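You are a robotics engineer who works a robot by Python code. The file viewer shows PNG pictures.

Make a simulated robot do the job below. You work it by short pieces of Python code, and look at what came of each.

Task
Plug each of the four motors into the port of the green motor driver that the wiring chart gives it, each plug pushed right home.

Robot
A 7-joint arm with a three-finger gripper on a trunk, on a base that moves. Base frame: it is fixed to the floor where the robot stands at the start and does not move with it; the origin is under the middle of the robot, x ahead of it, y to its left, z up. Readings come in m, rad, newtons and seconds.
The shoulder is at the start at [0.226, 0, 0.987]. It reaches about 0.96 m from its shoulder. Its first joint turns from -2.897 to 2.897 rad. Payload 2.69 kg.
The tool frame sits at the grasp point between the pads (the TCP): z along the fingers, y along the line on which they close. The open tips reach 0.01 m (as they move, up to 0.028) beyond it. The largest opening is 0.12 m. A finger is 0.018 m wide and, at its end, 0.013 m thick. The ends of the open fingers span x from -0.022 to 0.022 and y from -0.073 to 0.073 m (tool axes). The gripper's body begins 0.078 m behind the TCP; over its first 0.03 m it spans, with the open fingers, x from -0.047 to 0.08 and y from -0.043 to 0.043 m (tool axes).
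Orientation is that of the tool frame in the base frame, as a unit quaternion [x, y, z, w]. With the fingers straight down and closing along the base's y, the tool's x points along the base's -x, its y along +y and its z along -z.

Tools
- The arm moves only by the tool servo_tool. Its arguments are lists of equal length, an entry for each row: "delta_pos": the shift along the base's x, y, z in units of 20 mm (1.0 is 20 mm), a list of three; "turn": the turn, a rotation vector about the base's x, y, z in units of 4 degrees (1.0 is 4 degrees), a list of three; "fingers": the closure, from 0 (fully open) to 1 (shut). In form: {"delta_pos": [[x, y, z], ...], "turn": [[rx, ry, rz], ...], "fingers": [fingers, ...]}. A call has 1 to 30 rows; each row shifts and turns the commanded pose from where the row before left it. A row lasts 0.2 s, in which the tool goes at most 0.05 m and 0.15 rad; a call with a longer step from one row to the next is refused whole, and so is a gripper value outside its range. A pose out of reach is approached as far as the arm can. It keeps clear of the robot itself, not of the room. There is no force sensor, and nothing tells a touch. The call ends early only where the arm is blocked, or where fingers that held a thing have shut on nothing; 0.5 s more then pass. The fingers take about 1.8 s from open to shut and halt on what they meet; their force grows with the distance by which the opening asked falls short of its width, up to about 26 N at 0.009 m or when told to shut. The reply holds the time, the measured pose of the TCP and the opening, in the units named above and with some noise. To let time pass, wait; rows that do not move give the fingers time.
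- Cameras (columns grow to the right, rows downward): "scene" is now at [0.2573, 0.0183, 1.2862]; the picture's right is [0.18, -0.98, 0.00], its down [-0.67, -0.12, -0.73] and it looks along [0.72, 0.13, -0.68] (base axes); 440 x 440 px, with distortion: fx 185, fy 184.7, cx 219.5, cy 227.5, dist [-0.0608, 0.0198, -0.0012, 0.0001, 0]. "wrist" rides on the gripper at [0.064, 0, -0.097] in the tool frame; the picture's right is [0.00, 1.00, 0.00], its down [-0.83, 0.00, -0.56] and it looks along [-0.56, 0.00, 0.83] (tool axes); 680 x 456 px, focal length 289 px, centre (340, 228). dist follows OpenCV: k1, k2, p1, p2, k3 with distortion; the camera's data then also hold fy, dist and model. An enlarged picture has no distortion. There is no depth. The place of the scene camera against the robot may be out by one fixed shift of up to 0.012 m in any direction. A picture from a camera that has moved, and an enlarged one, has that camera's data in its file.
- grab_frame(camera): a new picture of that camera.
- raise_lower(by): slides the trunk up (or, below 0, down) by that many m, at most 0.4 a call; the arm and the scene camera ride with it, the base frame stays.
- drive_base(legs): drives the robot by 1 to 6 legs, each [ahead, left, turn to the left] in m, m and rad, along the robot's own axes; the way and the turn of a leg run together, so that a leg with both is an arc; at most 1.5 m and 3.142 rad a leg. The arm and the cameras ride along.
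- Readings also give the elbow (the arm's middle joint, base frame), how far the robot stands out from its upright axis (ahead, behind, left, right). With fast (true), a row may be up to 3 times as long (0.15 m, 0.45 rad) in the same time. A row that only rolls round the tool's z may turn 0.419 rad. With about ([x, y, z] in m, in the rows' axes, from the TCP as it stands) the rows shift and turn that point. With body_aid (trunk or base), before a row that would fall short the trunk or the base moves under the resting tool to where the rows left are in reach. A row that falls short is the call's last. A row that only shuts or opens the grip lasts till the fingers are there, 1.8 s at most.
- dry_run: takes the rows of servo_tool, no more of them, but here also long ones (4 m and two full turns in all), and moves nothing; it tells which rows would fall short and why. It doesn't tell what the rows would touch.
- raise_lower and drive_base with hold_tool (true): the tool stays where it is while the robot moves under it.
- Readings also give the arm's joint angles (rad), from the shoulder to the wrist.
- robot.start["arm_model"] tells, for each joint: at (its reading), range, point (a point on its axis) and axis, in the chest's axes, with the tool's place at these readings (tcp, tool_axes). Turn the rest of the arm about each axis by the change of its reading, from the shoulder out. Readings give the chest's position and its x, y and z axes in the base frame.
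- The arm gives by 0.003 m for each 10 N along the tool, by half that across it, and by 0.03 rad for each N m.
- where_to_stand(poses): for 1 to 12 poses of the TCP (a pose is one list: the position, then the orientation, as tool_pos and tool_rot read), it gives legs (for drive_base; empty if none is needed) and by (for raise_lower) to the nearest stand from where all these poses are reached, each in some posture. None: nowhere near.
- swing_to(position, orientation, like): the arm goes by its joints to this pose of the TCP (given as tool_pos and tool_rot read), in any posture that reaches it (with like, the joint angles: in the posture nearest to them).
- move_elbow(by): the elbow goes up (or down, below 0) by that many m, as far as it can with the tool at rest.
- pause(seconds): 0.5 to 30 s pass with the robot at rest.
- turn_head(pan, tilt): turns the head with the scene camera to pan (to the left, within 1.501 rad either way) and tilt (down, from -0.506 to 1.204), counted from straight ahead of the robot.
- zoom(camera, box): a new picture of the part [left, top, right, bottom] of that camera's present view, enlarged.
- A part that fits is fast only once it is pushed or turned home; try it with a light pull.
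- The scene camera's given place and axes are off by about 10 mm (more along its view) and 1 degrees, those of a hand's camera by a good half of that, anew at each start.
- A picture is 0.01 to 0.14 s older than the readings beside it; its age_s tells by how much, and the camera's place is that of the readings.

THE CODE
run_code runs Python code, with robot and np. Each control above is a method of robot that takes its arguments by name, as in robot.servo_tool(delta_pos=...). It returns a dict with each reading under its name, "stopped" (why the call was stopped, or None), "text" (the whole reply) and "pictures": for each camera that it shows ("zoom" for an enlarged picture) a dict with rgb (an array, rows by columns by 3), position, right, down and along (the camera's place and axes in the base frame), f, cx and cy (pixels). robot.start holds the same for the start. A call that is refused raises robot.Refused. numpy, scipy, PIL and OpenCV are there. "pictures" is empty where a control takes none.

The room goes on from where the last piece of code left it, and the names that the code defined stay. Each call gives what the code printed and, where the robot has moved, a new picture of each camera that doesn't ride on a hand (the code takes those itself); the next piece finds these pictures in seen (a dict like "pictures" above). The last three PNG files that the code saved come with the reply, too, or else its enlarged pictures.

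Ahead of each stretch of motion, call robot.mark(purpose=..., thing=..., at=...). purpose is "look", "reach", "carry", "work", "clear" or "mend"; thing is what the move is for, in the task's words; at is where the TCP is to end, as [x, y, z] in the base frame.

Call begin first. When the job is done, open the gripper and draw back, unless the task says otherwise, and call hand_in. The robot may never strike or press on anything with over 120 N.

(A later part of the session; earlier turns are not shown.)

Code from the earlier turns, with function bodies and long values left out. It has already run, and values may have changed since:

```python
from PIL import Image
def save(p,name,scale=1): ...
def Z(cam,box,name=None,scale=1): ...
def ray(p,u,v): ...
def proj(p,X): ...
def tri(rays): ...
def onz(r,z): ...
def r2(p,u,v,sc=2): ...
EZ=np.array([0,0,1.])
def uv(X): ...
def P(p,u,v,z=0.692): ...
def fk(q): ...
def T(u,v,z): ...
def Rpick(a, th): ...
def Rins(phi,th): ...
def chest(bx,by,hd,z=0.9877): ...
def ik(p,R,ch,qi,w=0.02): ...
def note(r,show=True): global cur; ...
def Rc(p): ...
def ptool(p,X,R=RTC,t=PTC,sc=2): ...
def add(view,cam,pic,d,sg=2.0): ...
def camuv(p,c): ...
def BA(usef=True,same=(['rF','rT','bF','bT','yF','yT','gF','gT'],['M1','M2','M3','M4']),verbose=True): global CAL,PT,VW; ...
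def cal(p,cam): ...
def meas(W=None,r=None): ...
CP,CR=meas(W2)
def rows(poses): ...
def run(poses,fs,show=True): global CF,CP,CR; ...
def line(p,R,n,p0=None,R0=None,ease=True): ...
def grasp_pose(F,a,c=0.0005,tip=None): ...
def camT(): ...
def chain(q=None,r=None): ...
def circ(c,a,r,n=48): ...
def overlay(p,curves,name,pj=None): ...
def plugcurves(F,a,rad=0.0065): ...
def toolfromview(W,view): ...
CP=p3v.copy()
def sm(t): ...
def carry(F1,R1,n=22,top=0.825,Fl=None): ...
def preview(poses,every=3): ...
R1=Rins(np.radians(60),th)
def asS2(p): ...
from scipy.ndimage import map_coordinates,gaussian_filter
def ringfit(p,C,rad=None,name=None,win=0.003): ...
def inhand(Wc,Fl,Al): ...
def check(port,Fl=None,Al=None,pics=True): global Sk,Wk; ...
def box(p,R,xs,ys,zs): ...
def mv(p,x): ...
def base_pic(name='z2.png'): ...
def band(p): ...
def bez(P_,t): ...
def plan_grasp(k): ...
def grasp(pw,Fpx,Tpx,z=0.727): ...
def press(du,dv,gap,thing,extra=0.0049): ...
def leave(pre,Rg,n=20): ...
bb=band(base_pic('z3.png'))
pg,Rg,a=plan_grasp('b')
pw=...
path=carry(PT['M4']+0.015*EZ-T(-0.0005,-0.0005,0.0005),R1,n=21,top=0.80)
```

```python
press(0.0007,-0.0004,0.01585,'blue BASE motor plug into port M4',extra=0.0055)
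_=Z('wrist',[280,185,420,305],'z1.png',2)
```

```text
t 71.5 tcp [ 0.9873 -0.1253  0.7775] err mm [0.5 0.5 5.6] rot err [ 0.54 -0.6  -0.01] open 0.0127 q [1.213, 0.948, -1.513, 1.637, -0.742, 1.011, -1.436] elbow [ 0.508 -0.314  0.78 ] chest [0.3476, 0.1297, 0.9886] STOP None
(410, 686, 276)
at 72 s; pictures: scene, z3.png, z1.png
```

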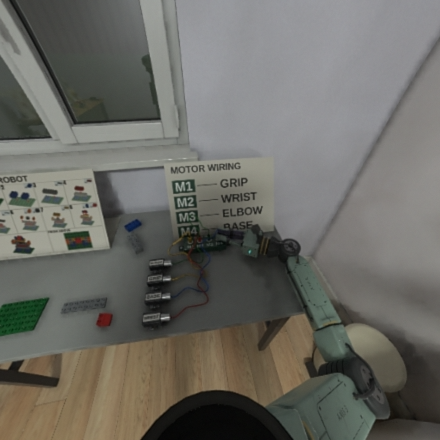

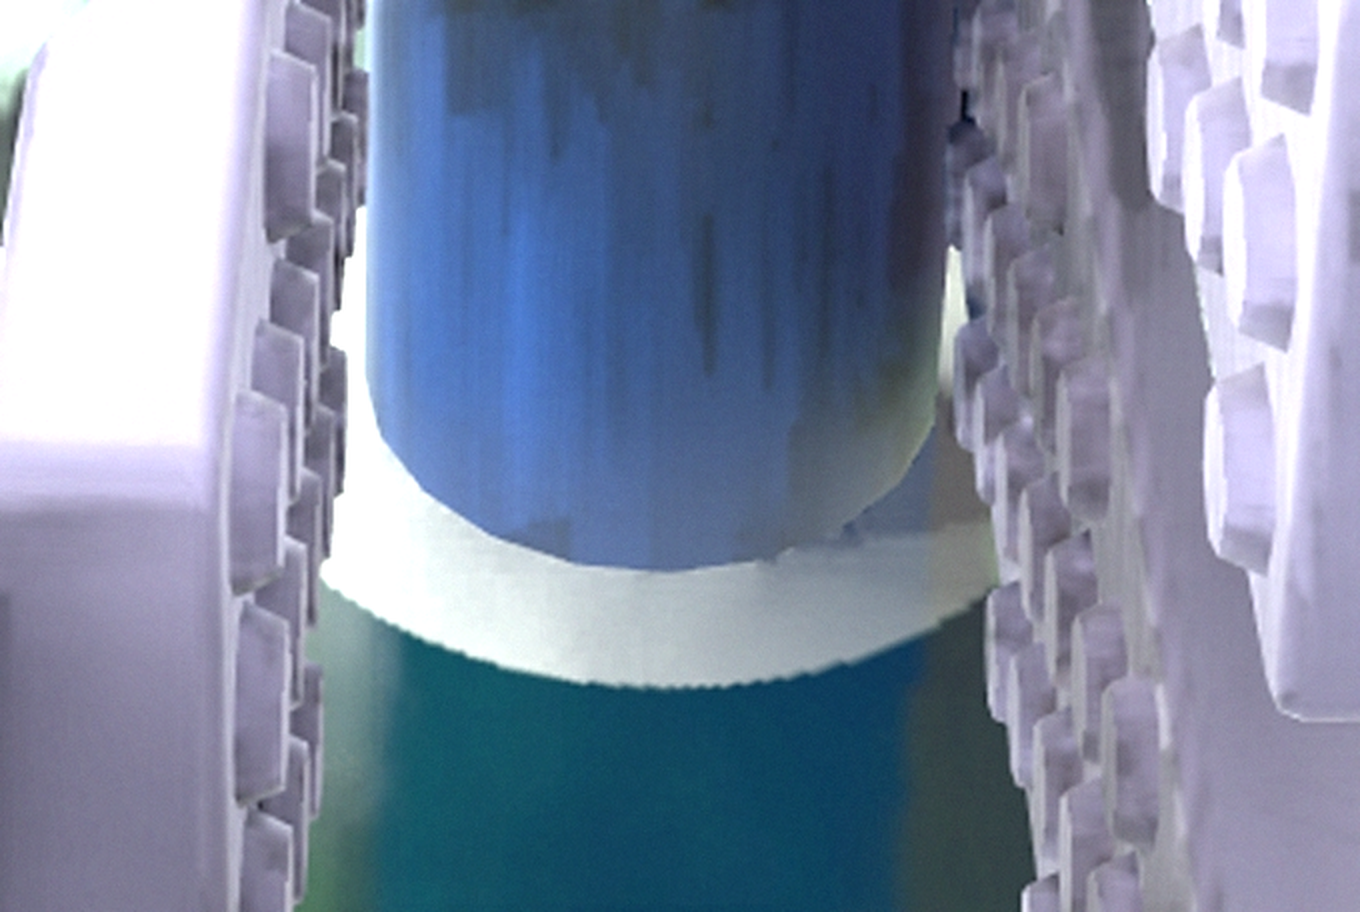

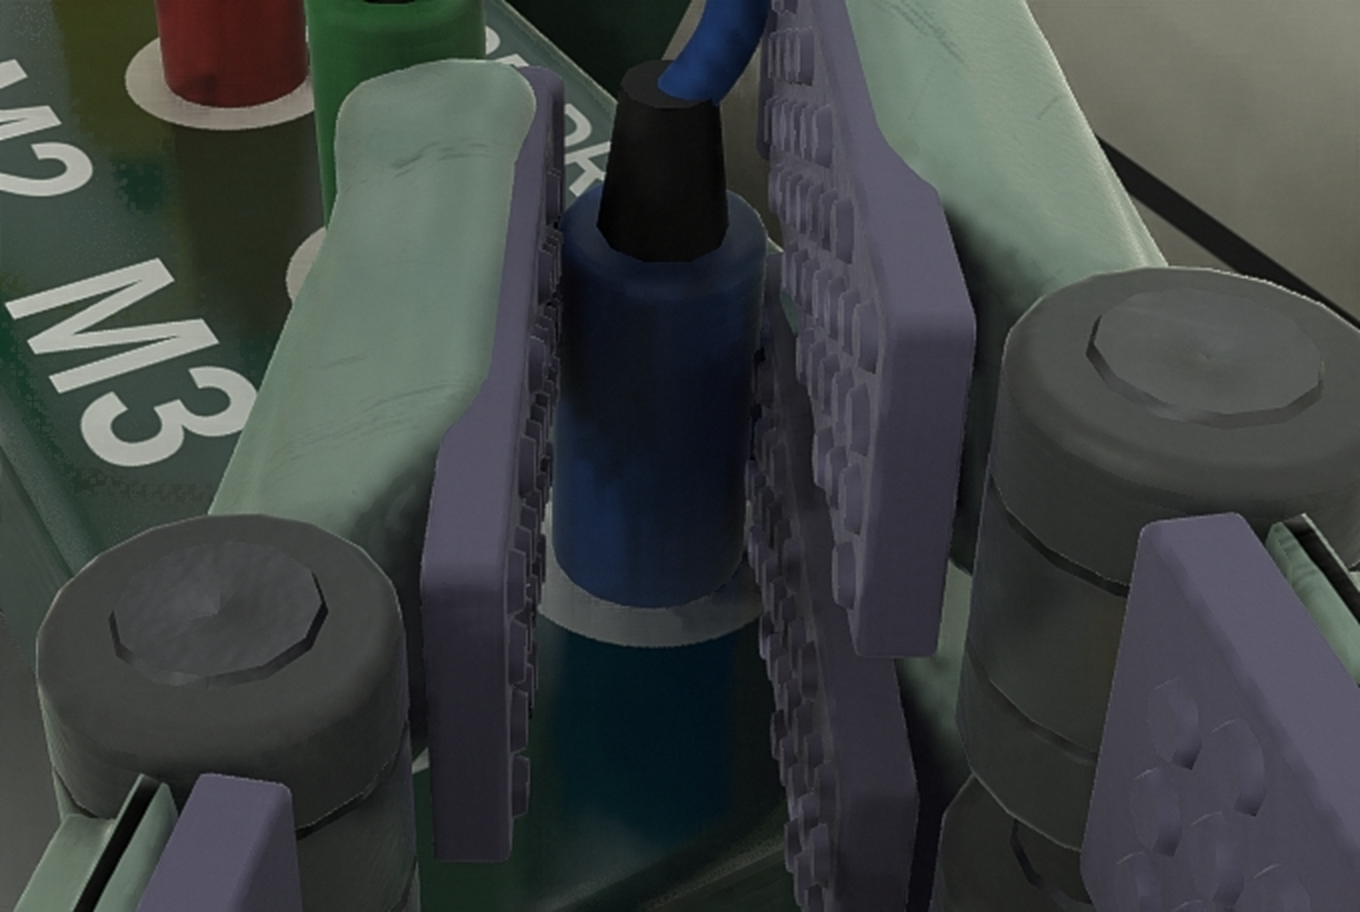

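```python
def band(p):
    g=p['rgb'][:,322:338].astype(float).mean(1);b=gaussian_filter(g[:,1],1.0);d=np.gradient(b)
    i=200+int(np.argmax(d[200:310]));j=i+10+int(np.argmin(d[i+10:]))
    return i*2,j*2,(j-i)*2
print(band(base_pic()))
run(line(CP+0.0063*EZ,CR,3,ease=False),1.0)
print(band(base_pic()))
```

```text
(570, 686, 116)
t 72.5 tcp [ 0.9879 -0.1247  0.7773] err mm [ 1.1  1.1 -0.9] rot err [-0.07 -0.02  0.05] open 0.0127 q [1.213, 0.958, -1.515, 1.644, -0.749, 1.005, -1.422] elbow [ 0.511 -0.318  0.781] chest [0.3484, 0.1304, 0.9876] STOP None
(574, 692, 118)
at 72 s; pictures: scene, z2.png
```

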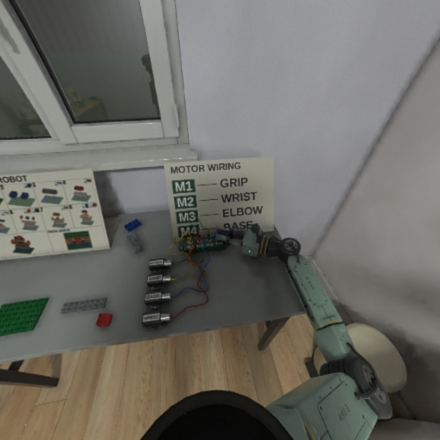

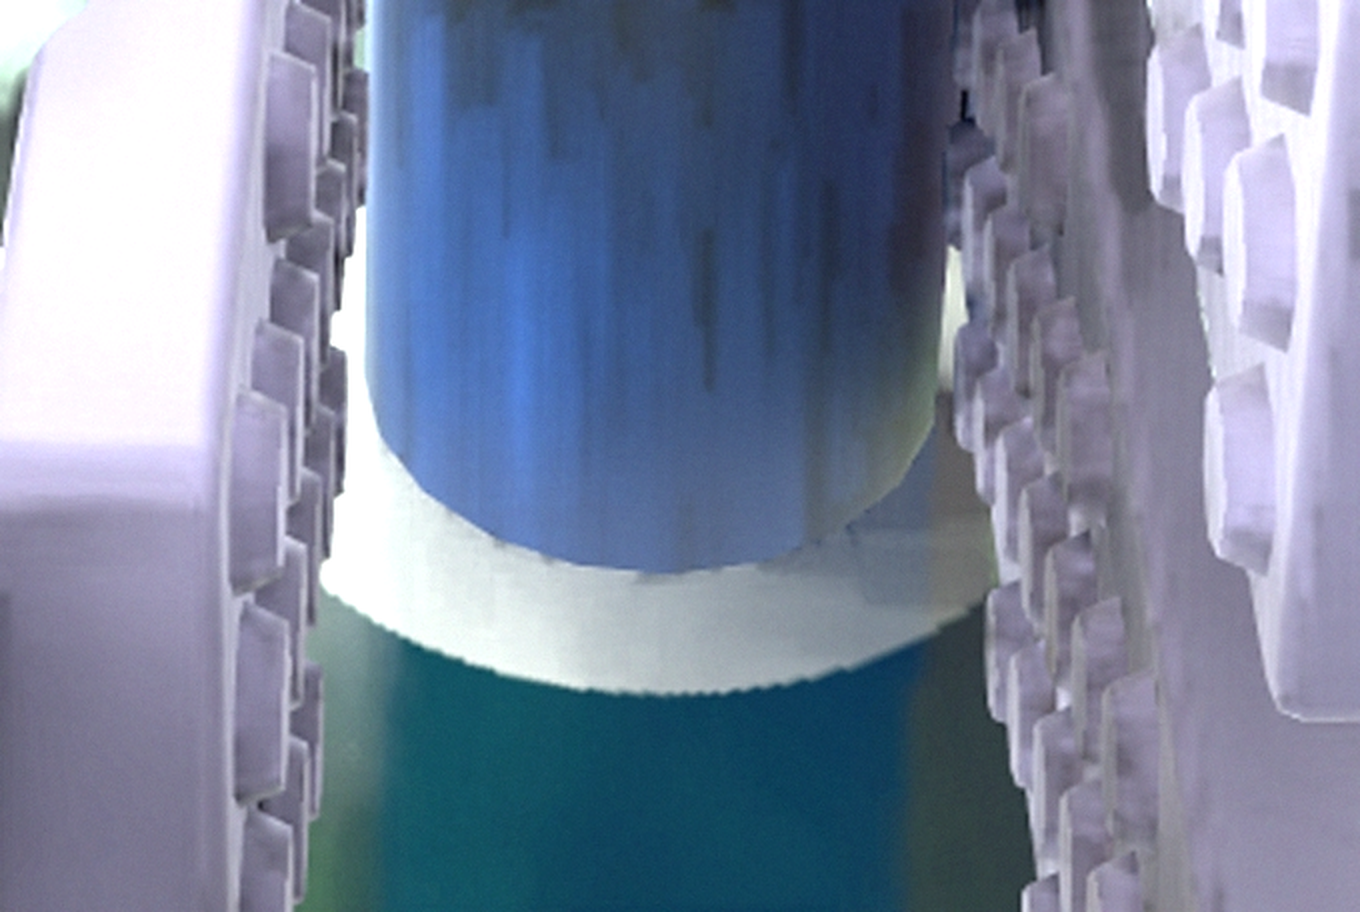

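```python
h=CR[:,2]*[1,1,0];h/=np.linalg.norm(h)
end=CP+T(-0.09,-0.075,0.075)
ctrl=[CP,CP-0.05*h+0.012*EZ,CP-0.08*h+0.035*EZ,end]
n=9;path=[(CP,CR)]+[(bez(ctrl,0.3*i/n+0.7*sm(i/n)),CR) for i in range(1,n+1)]
robot.mark(purpose='clear',thing='blue BASE motor plug',at=end.tolist())
run(path,[0.78]*5+[0.67,0.56,0.45,0.34,0.23])
Z('scene',[176,216,232,272],'z1.png',2)
save(robot.grab_frame(camera='wrist')['pictures']['wrist'],'z2.png',2)
_=Z('scene',[0,130,330,380],'z3.png',2)
```

```text
t 75.2 tcp [ 0.8973 -0.2001  0.8526] err mm [ 0.5  0.7 -0.6] rot err [0.04 0.02 0.04] open 0.093 q [1.468, 1.058, -1.461, 1.784, -0.651, 1.168, -1.323] elbow [ 0.425 -0.34   0.815] chest [0.3483, 0.1304, 0.9878] STOP None
at 75 s; pictures: scene, z1.png, z2.png, z3.png
```

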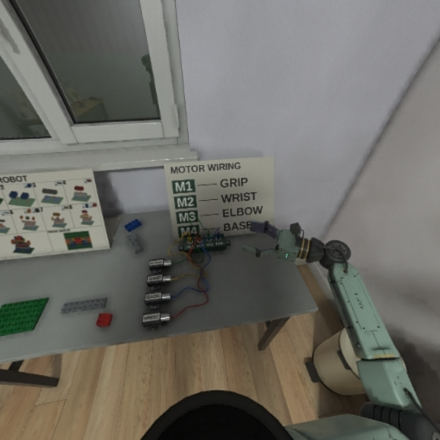

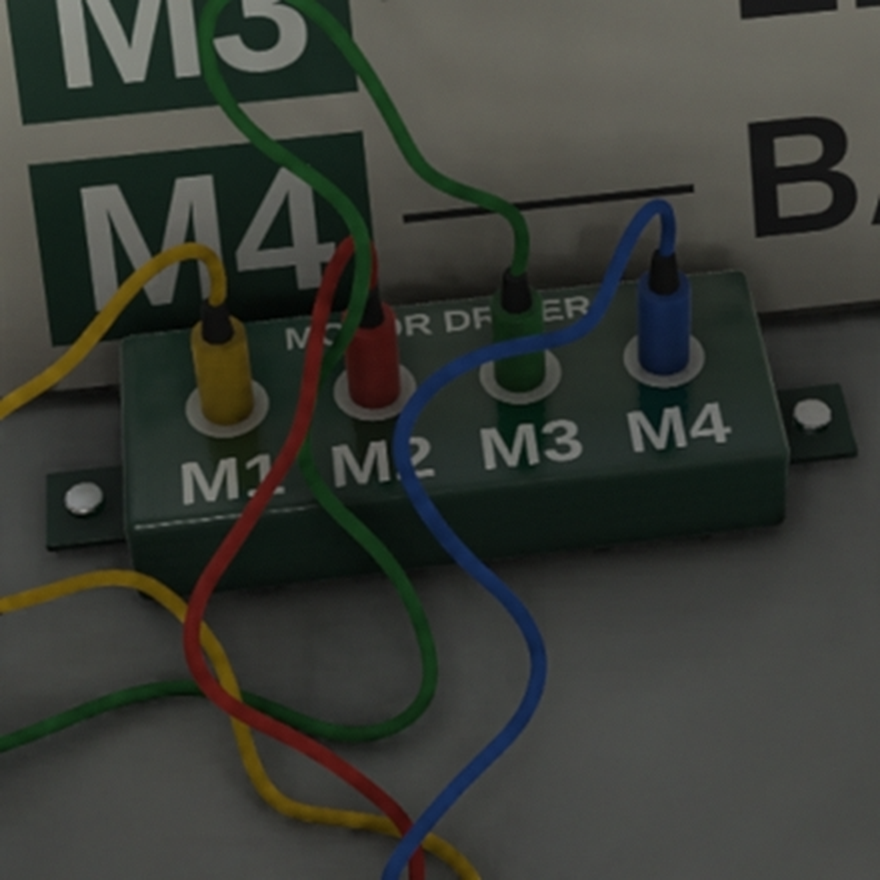

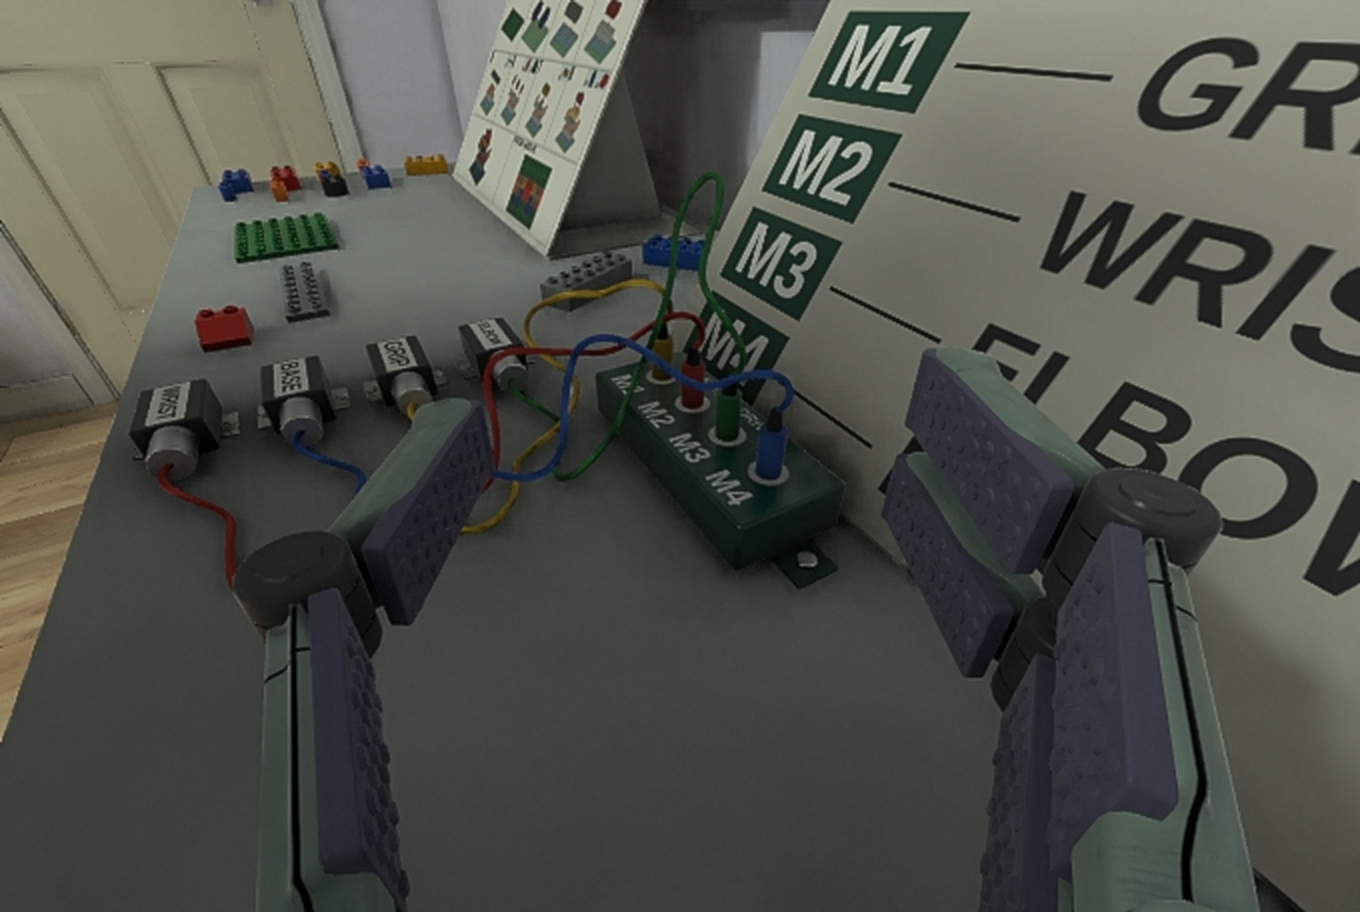

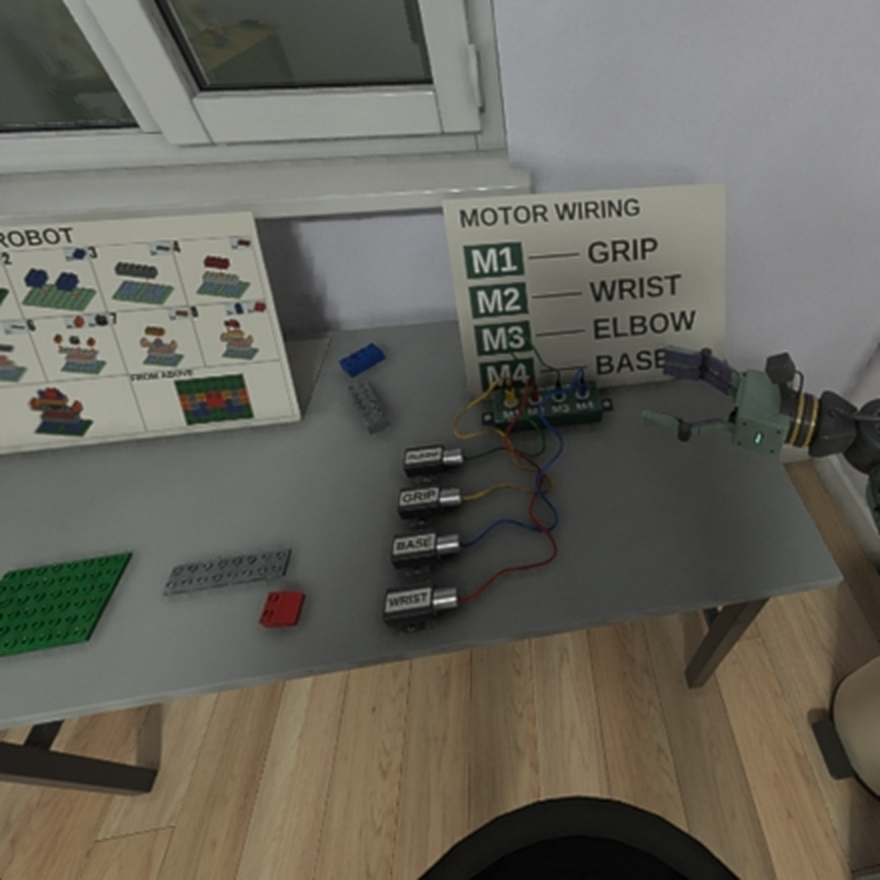

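```python
p=Z('wrist',[305,155,405,250]);im=np.clip(p['rgb'].astype(float)*1.8,0,255).astype(np.uint8);Image.fromarray(im).resize((1360,912),Image.LANCZOS).save('z1.png')
```

```text
at 75 s; pictures: z1.png
```

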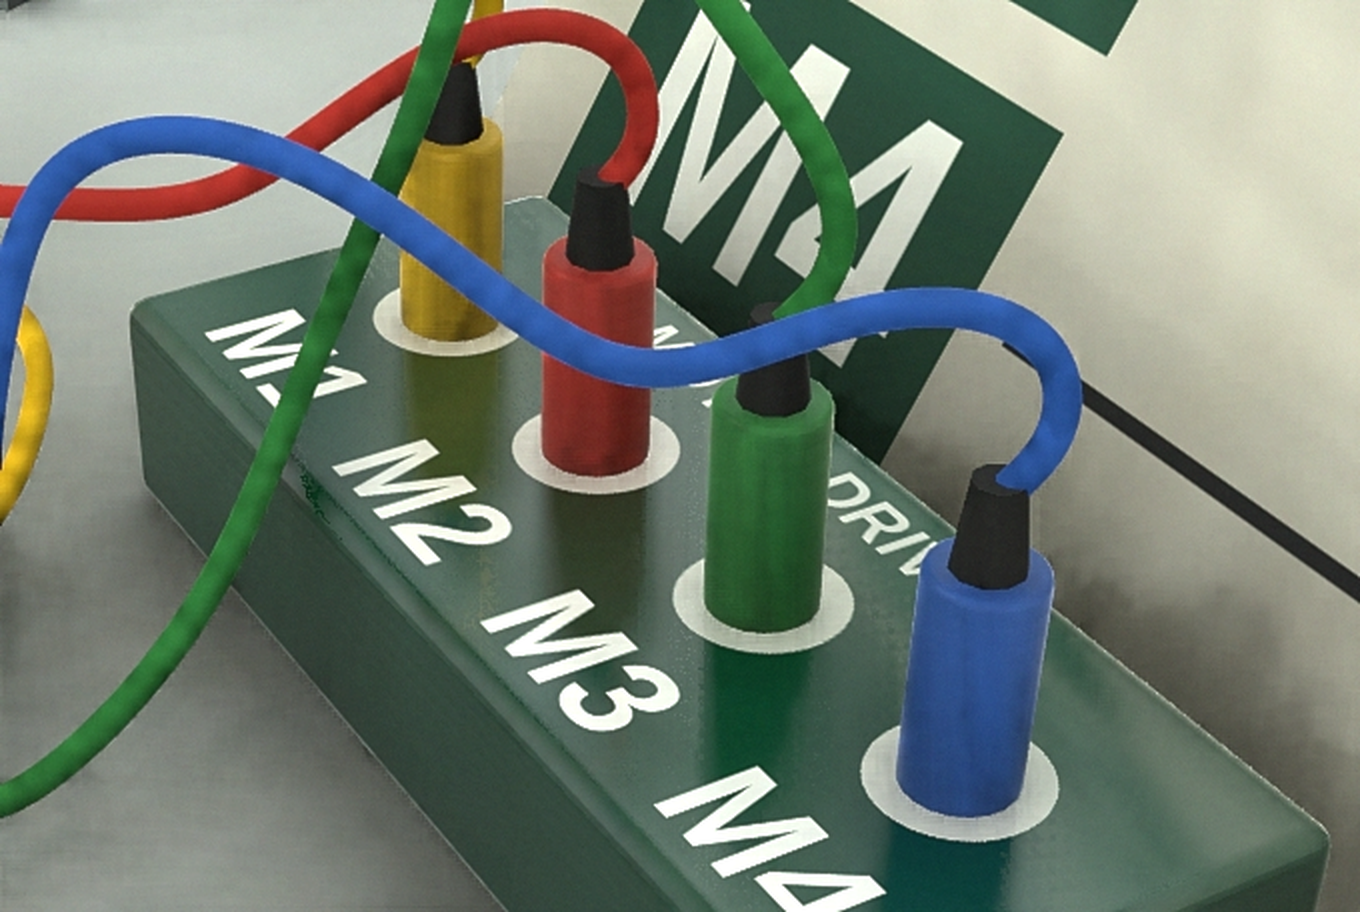

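Request:
hand_in()

```text
Handed in.
```

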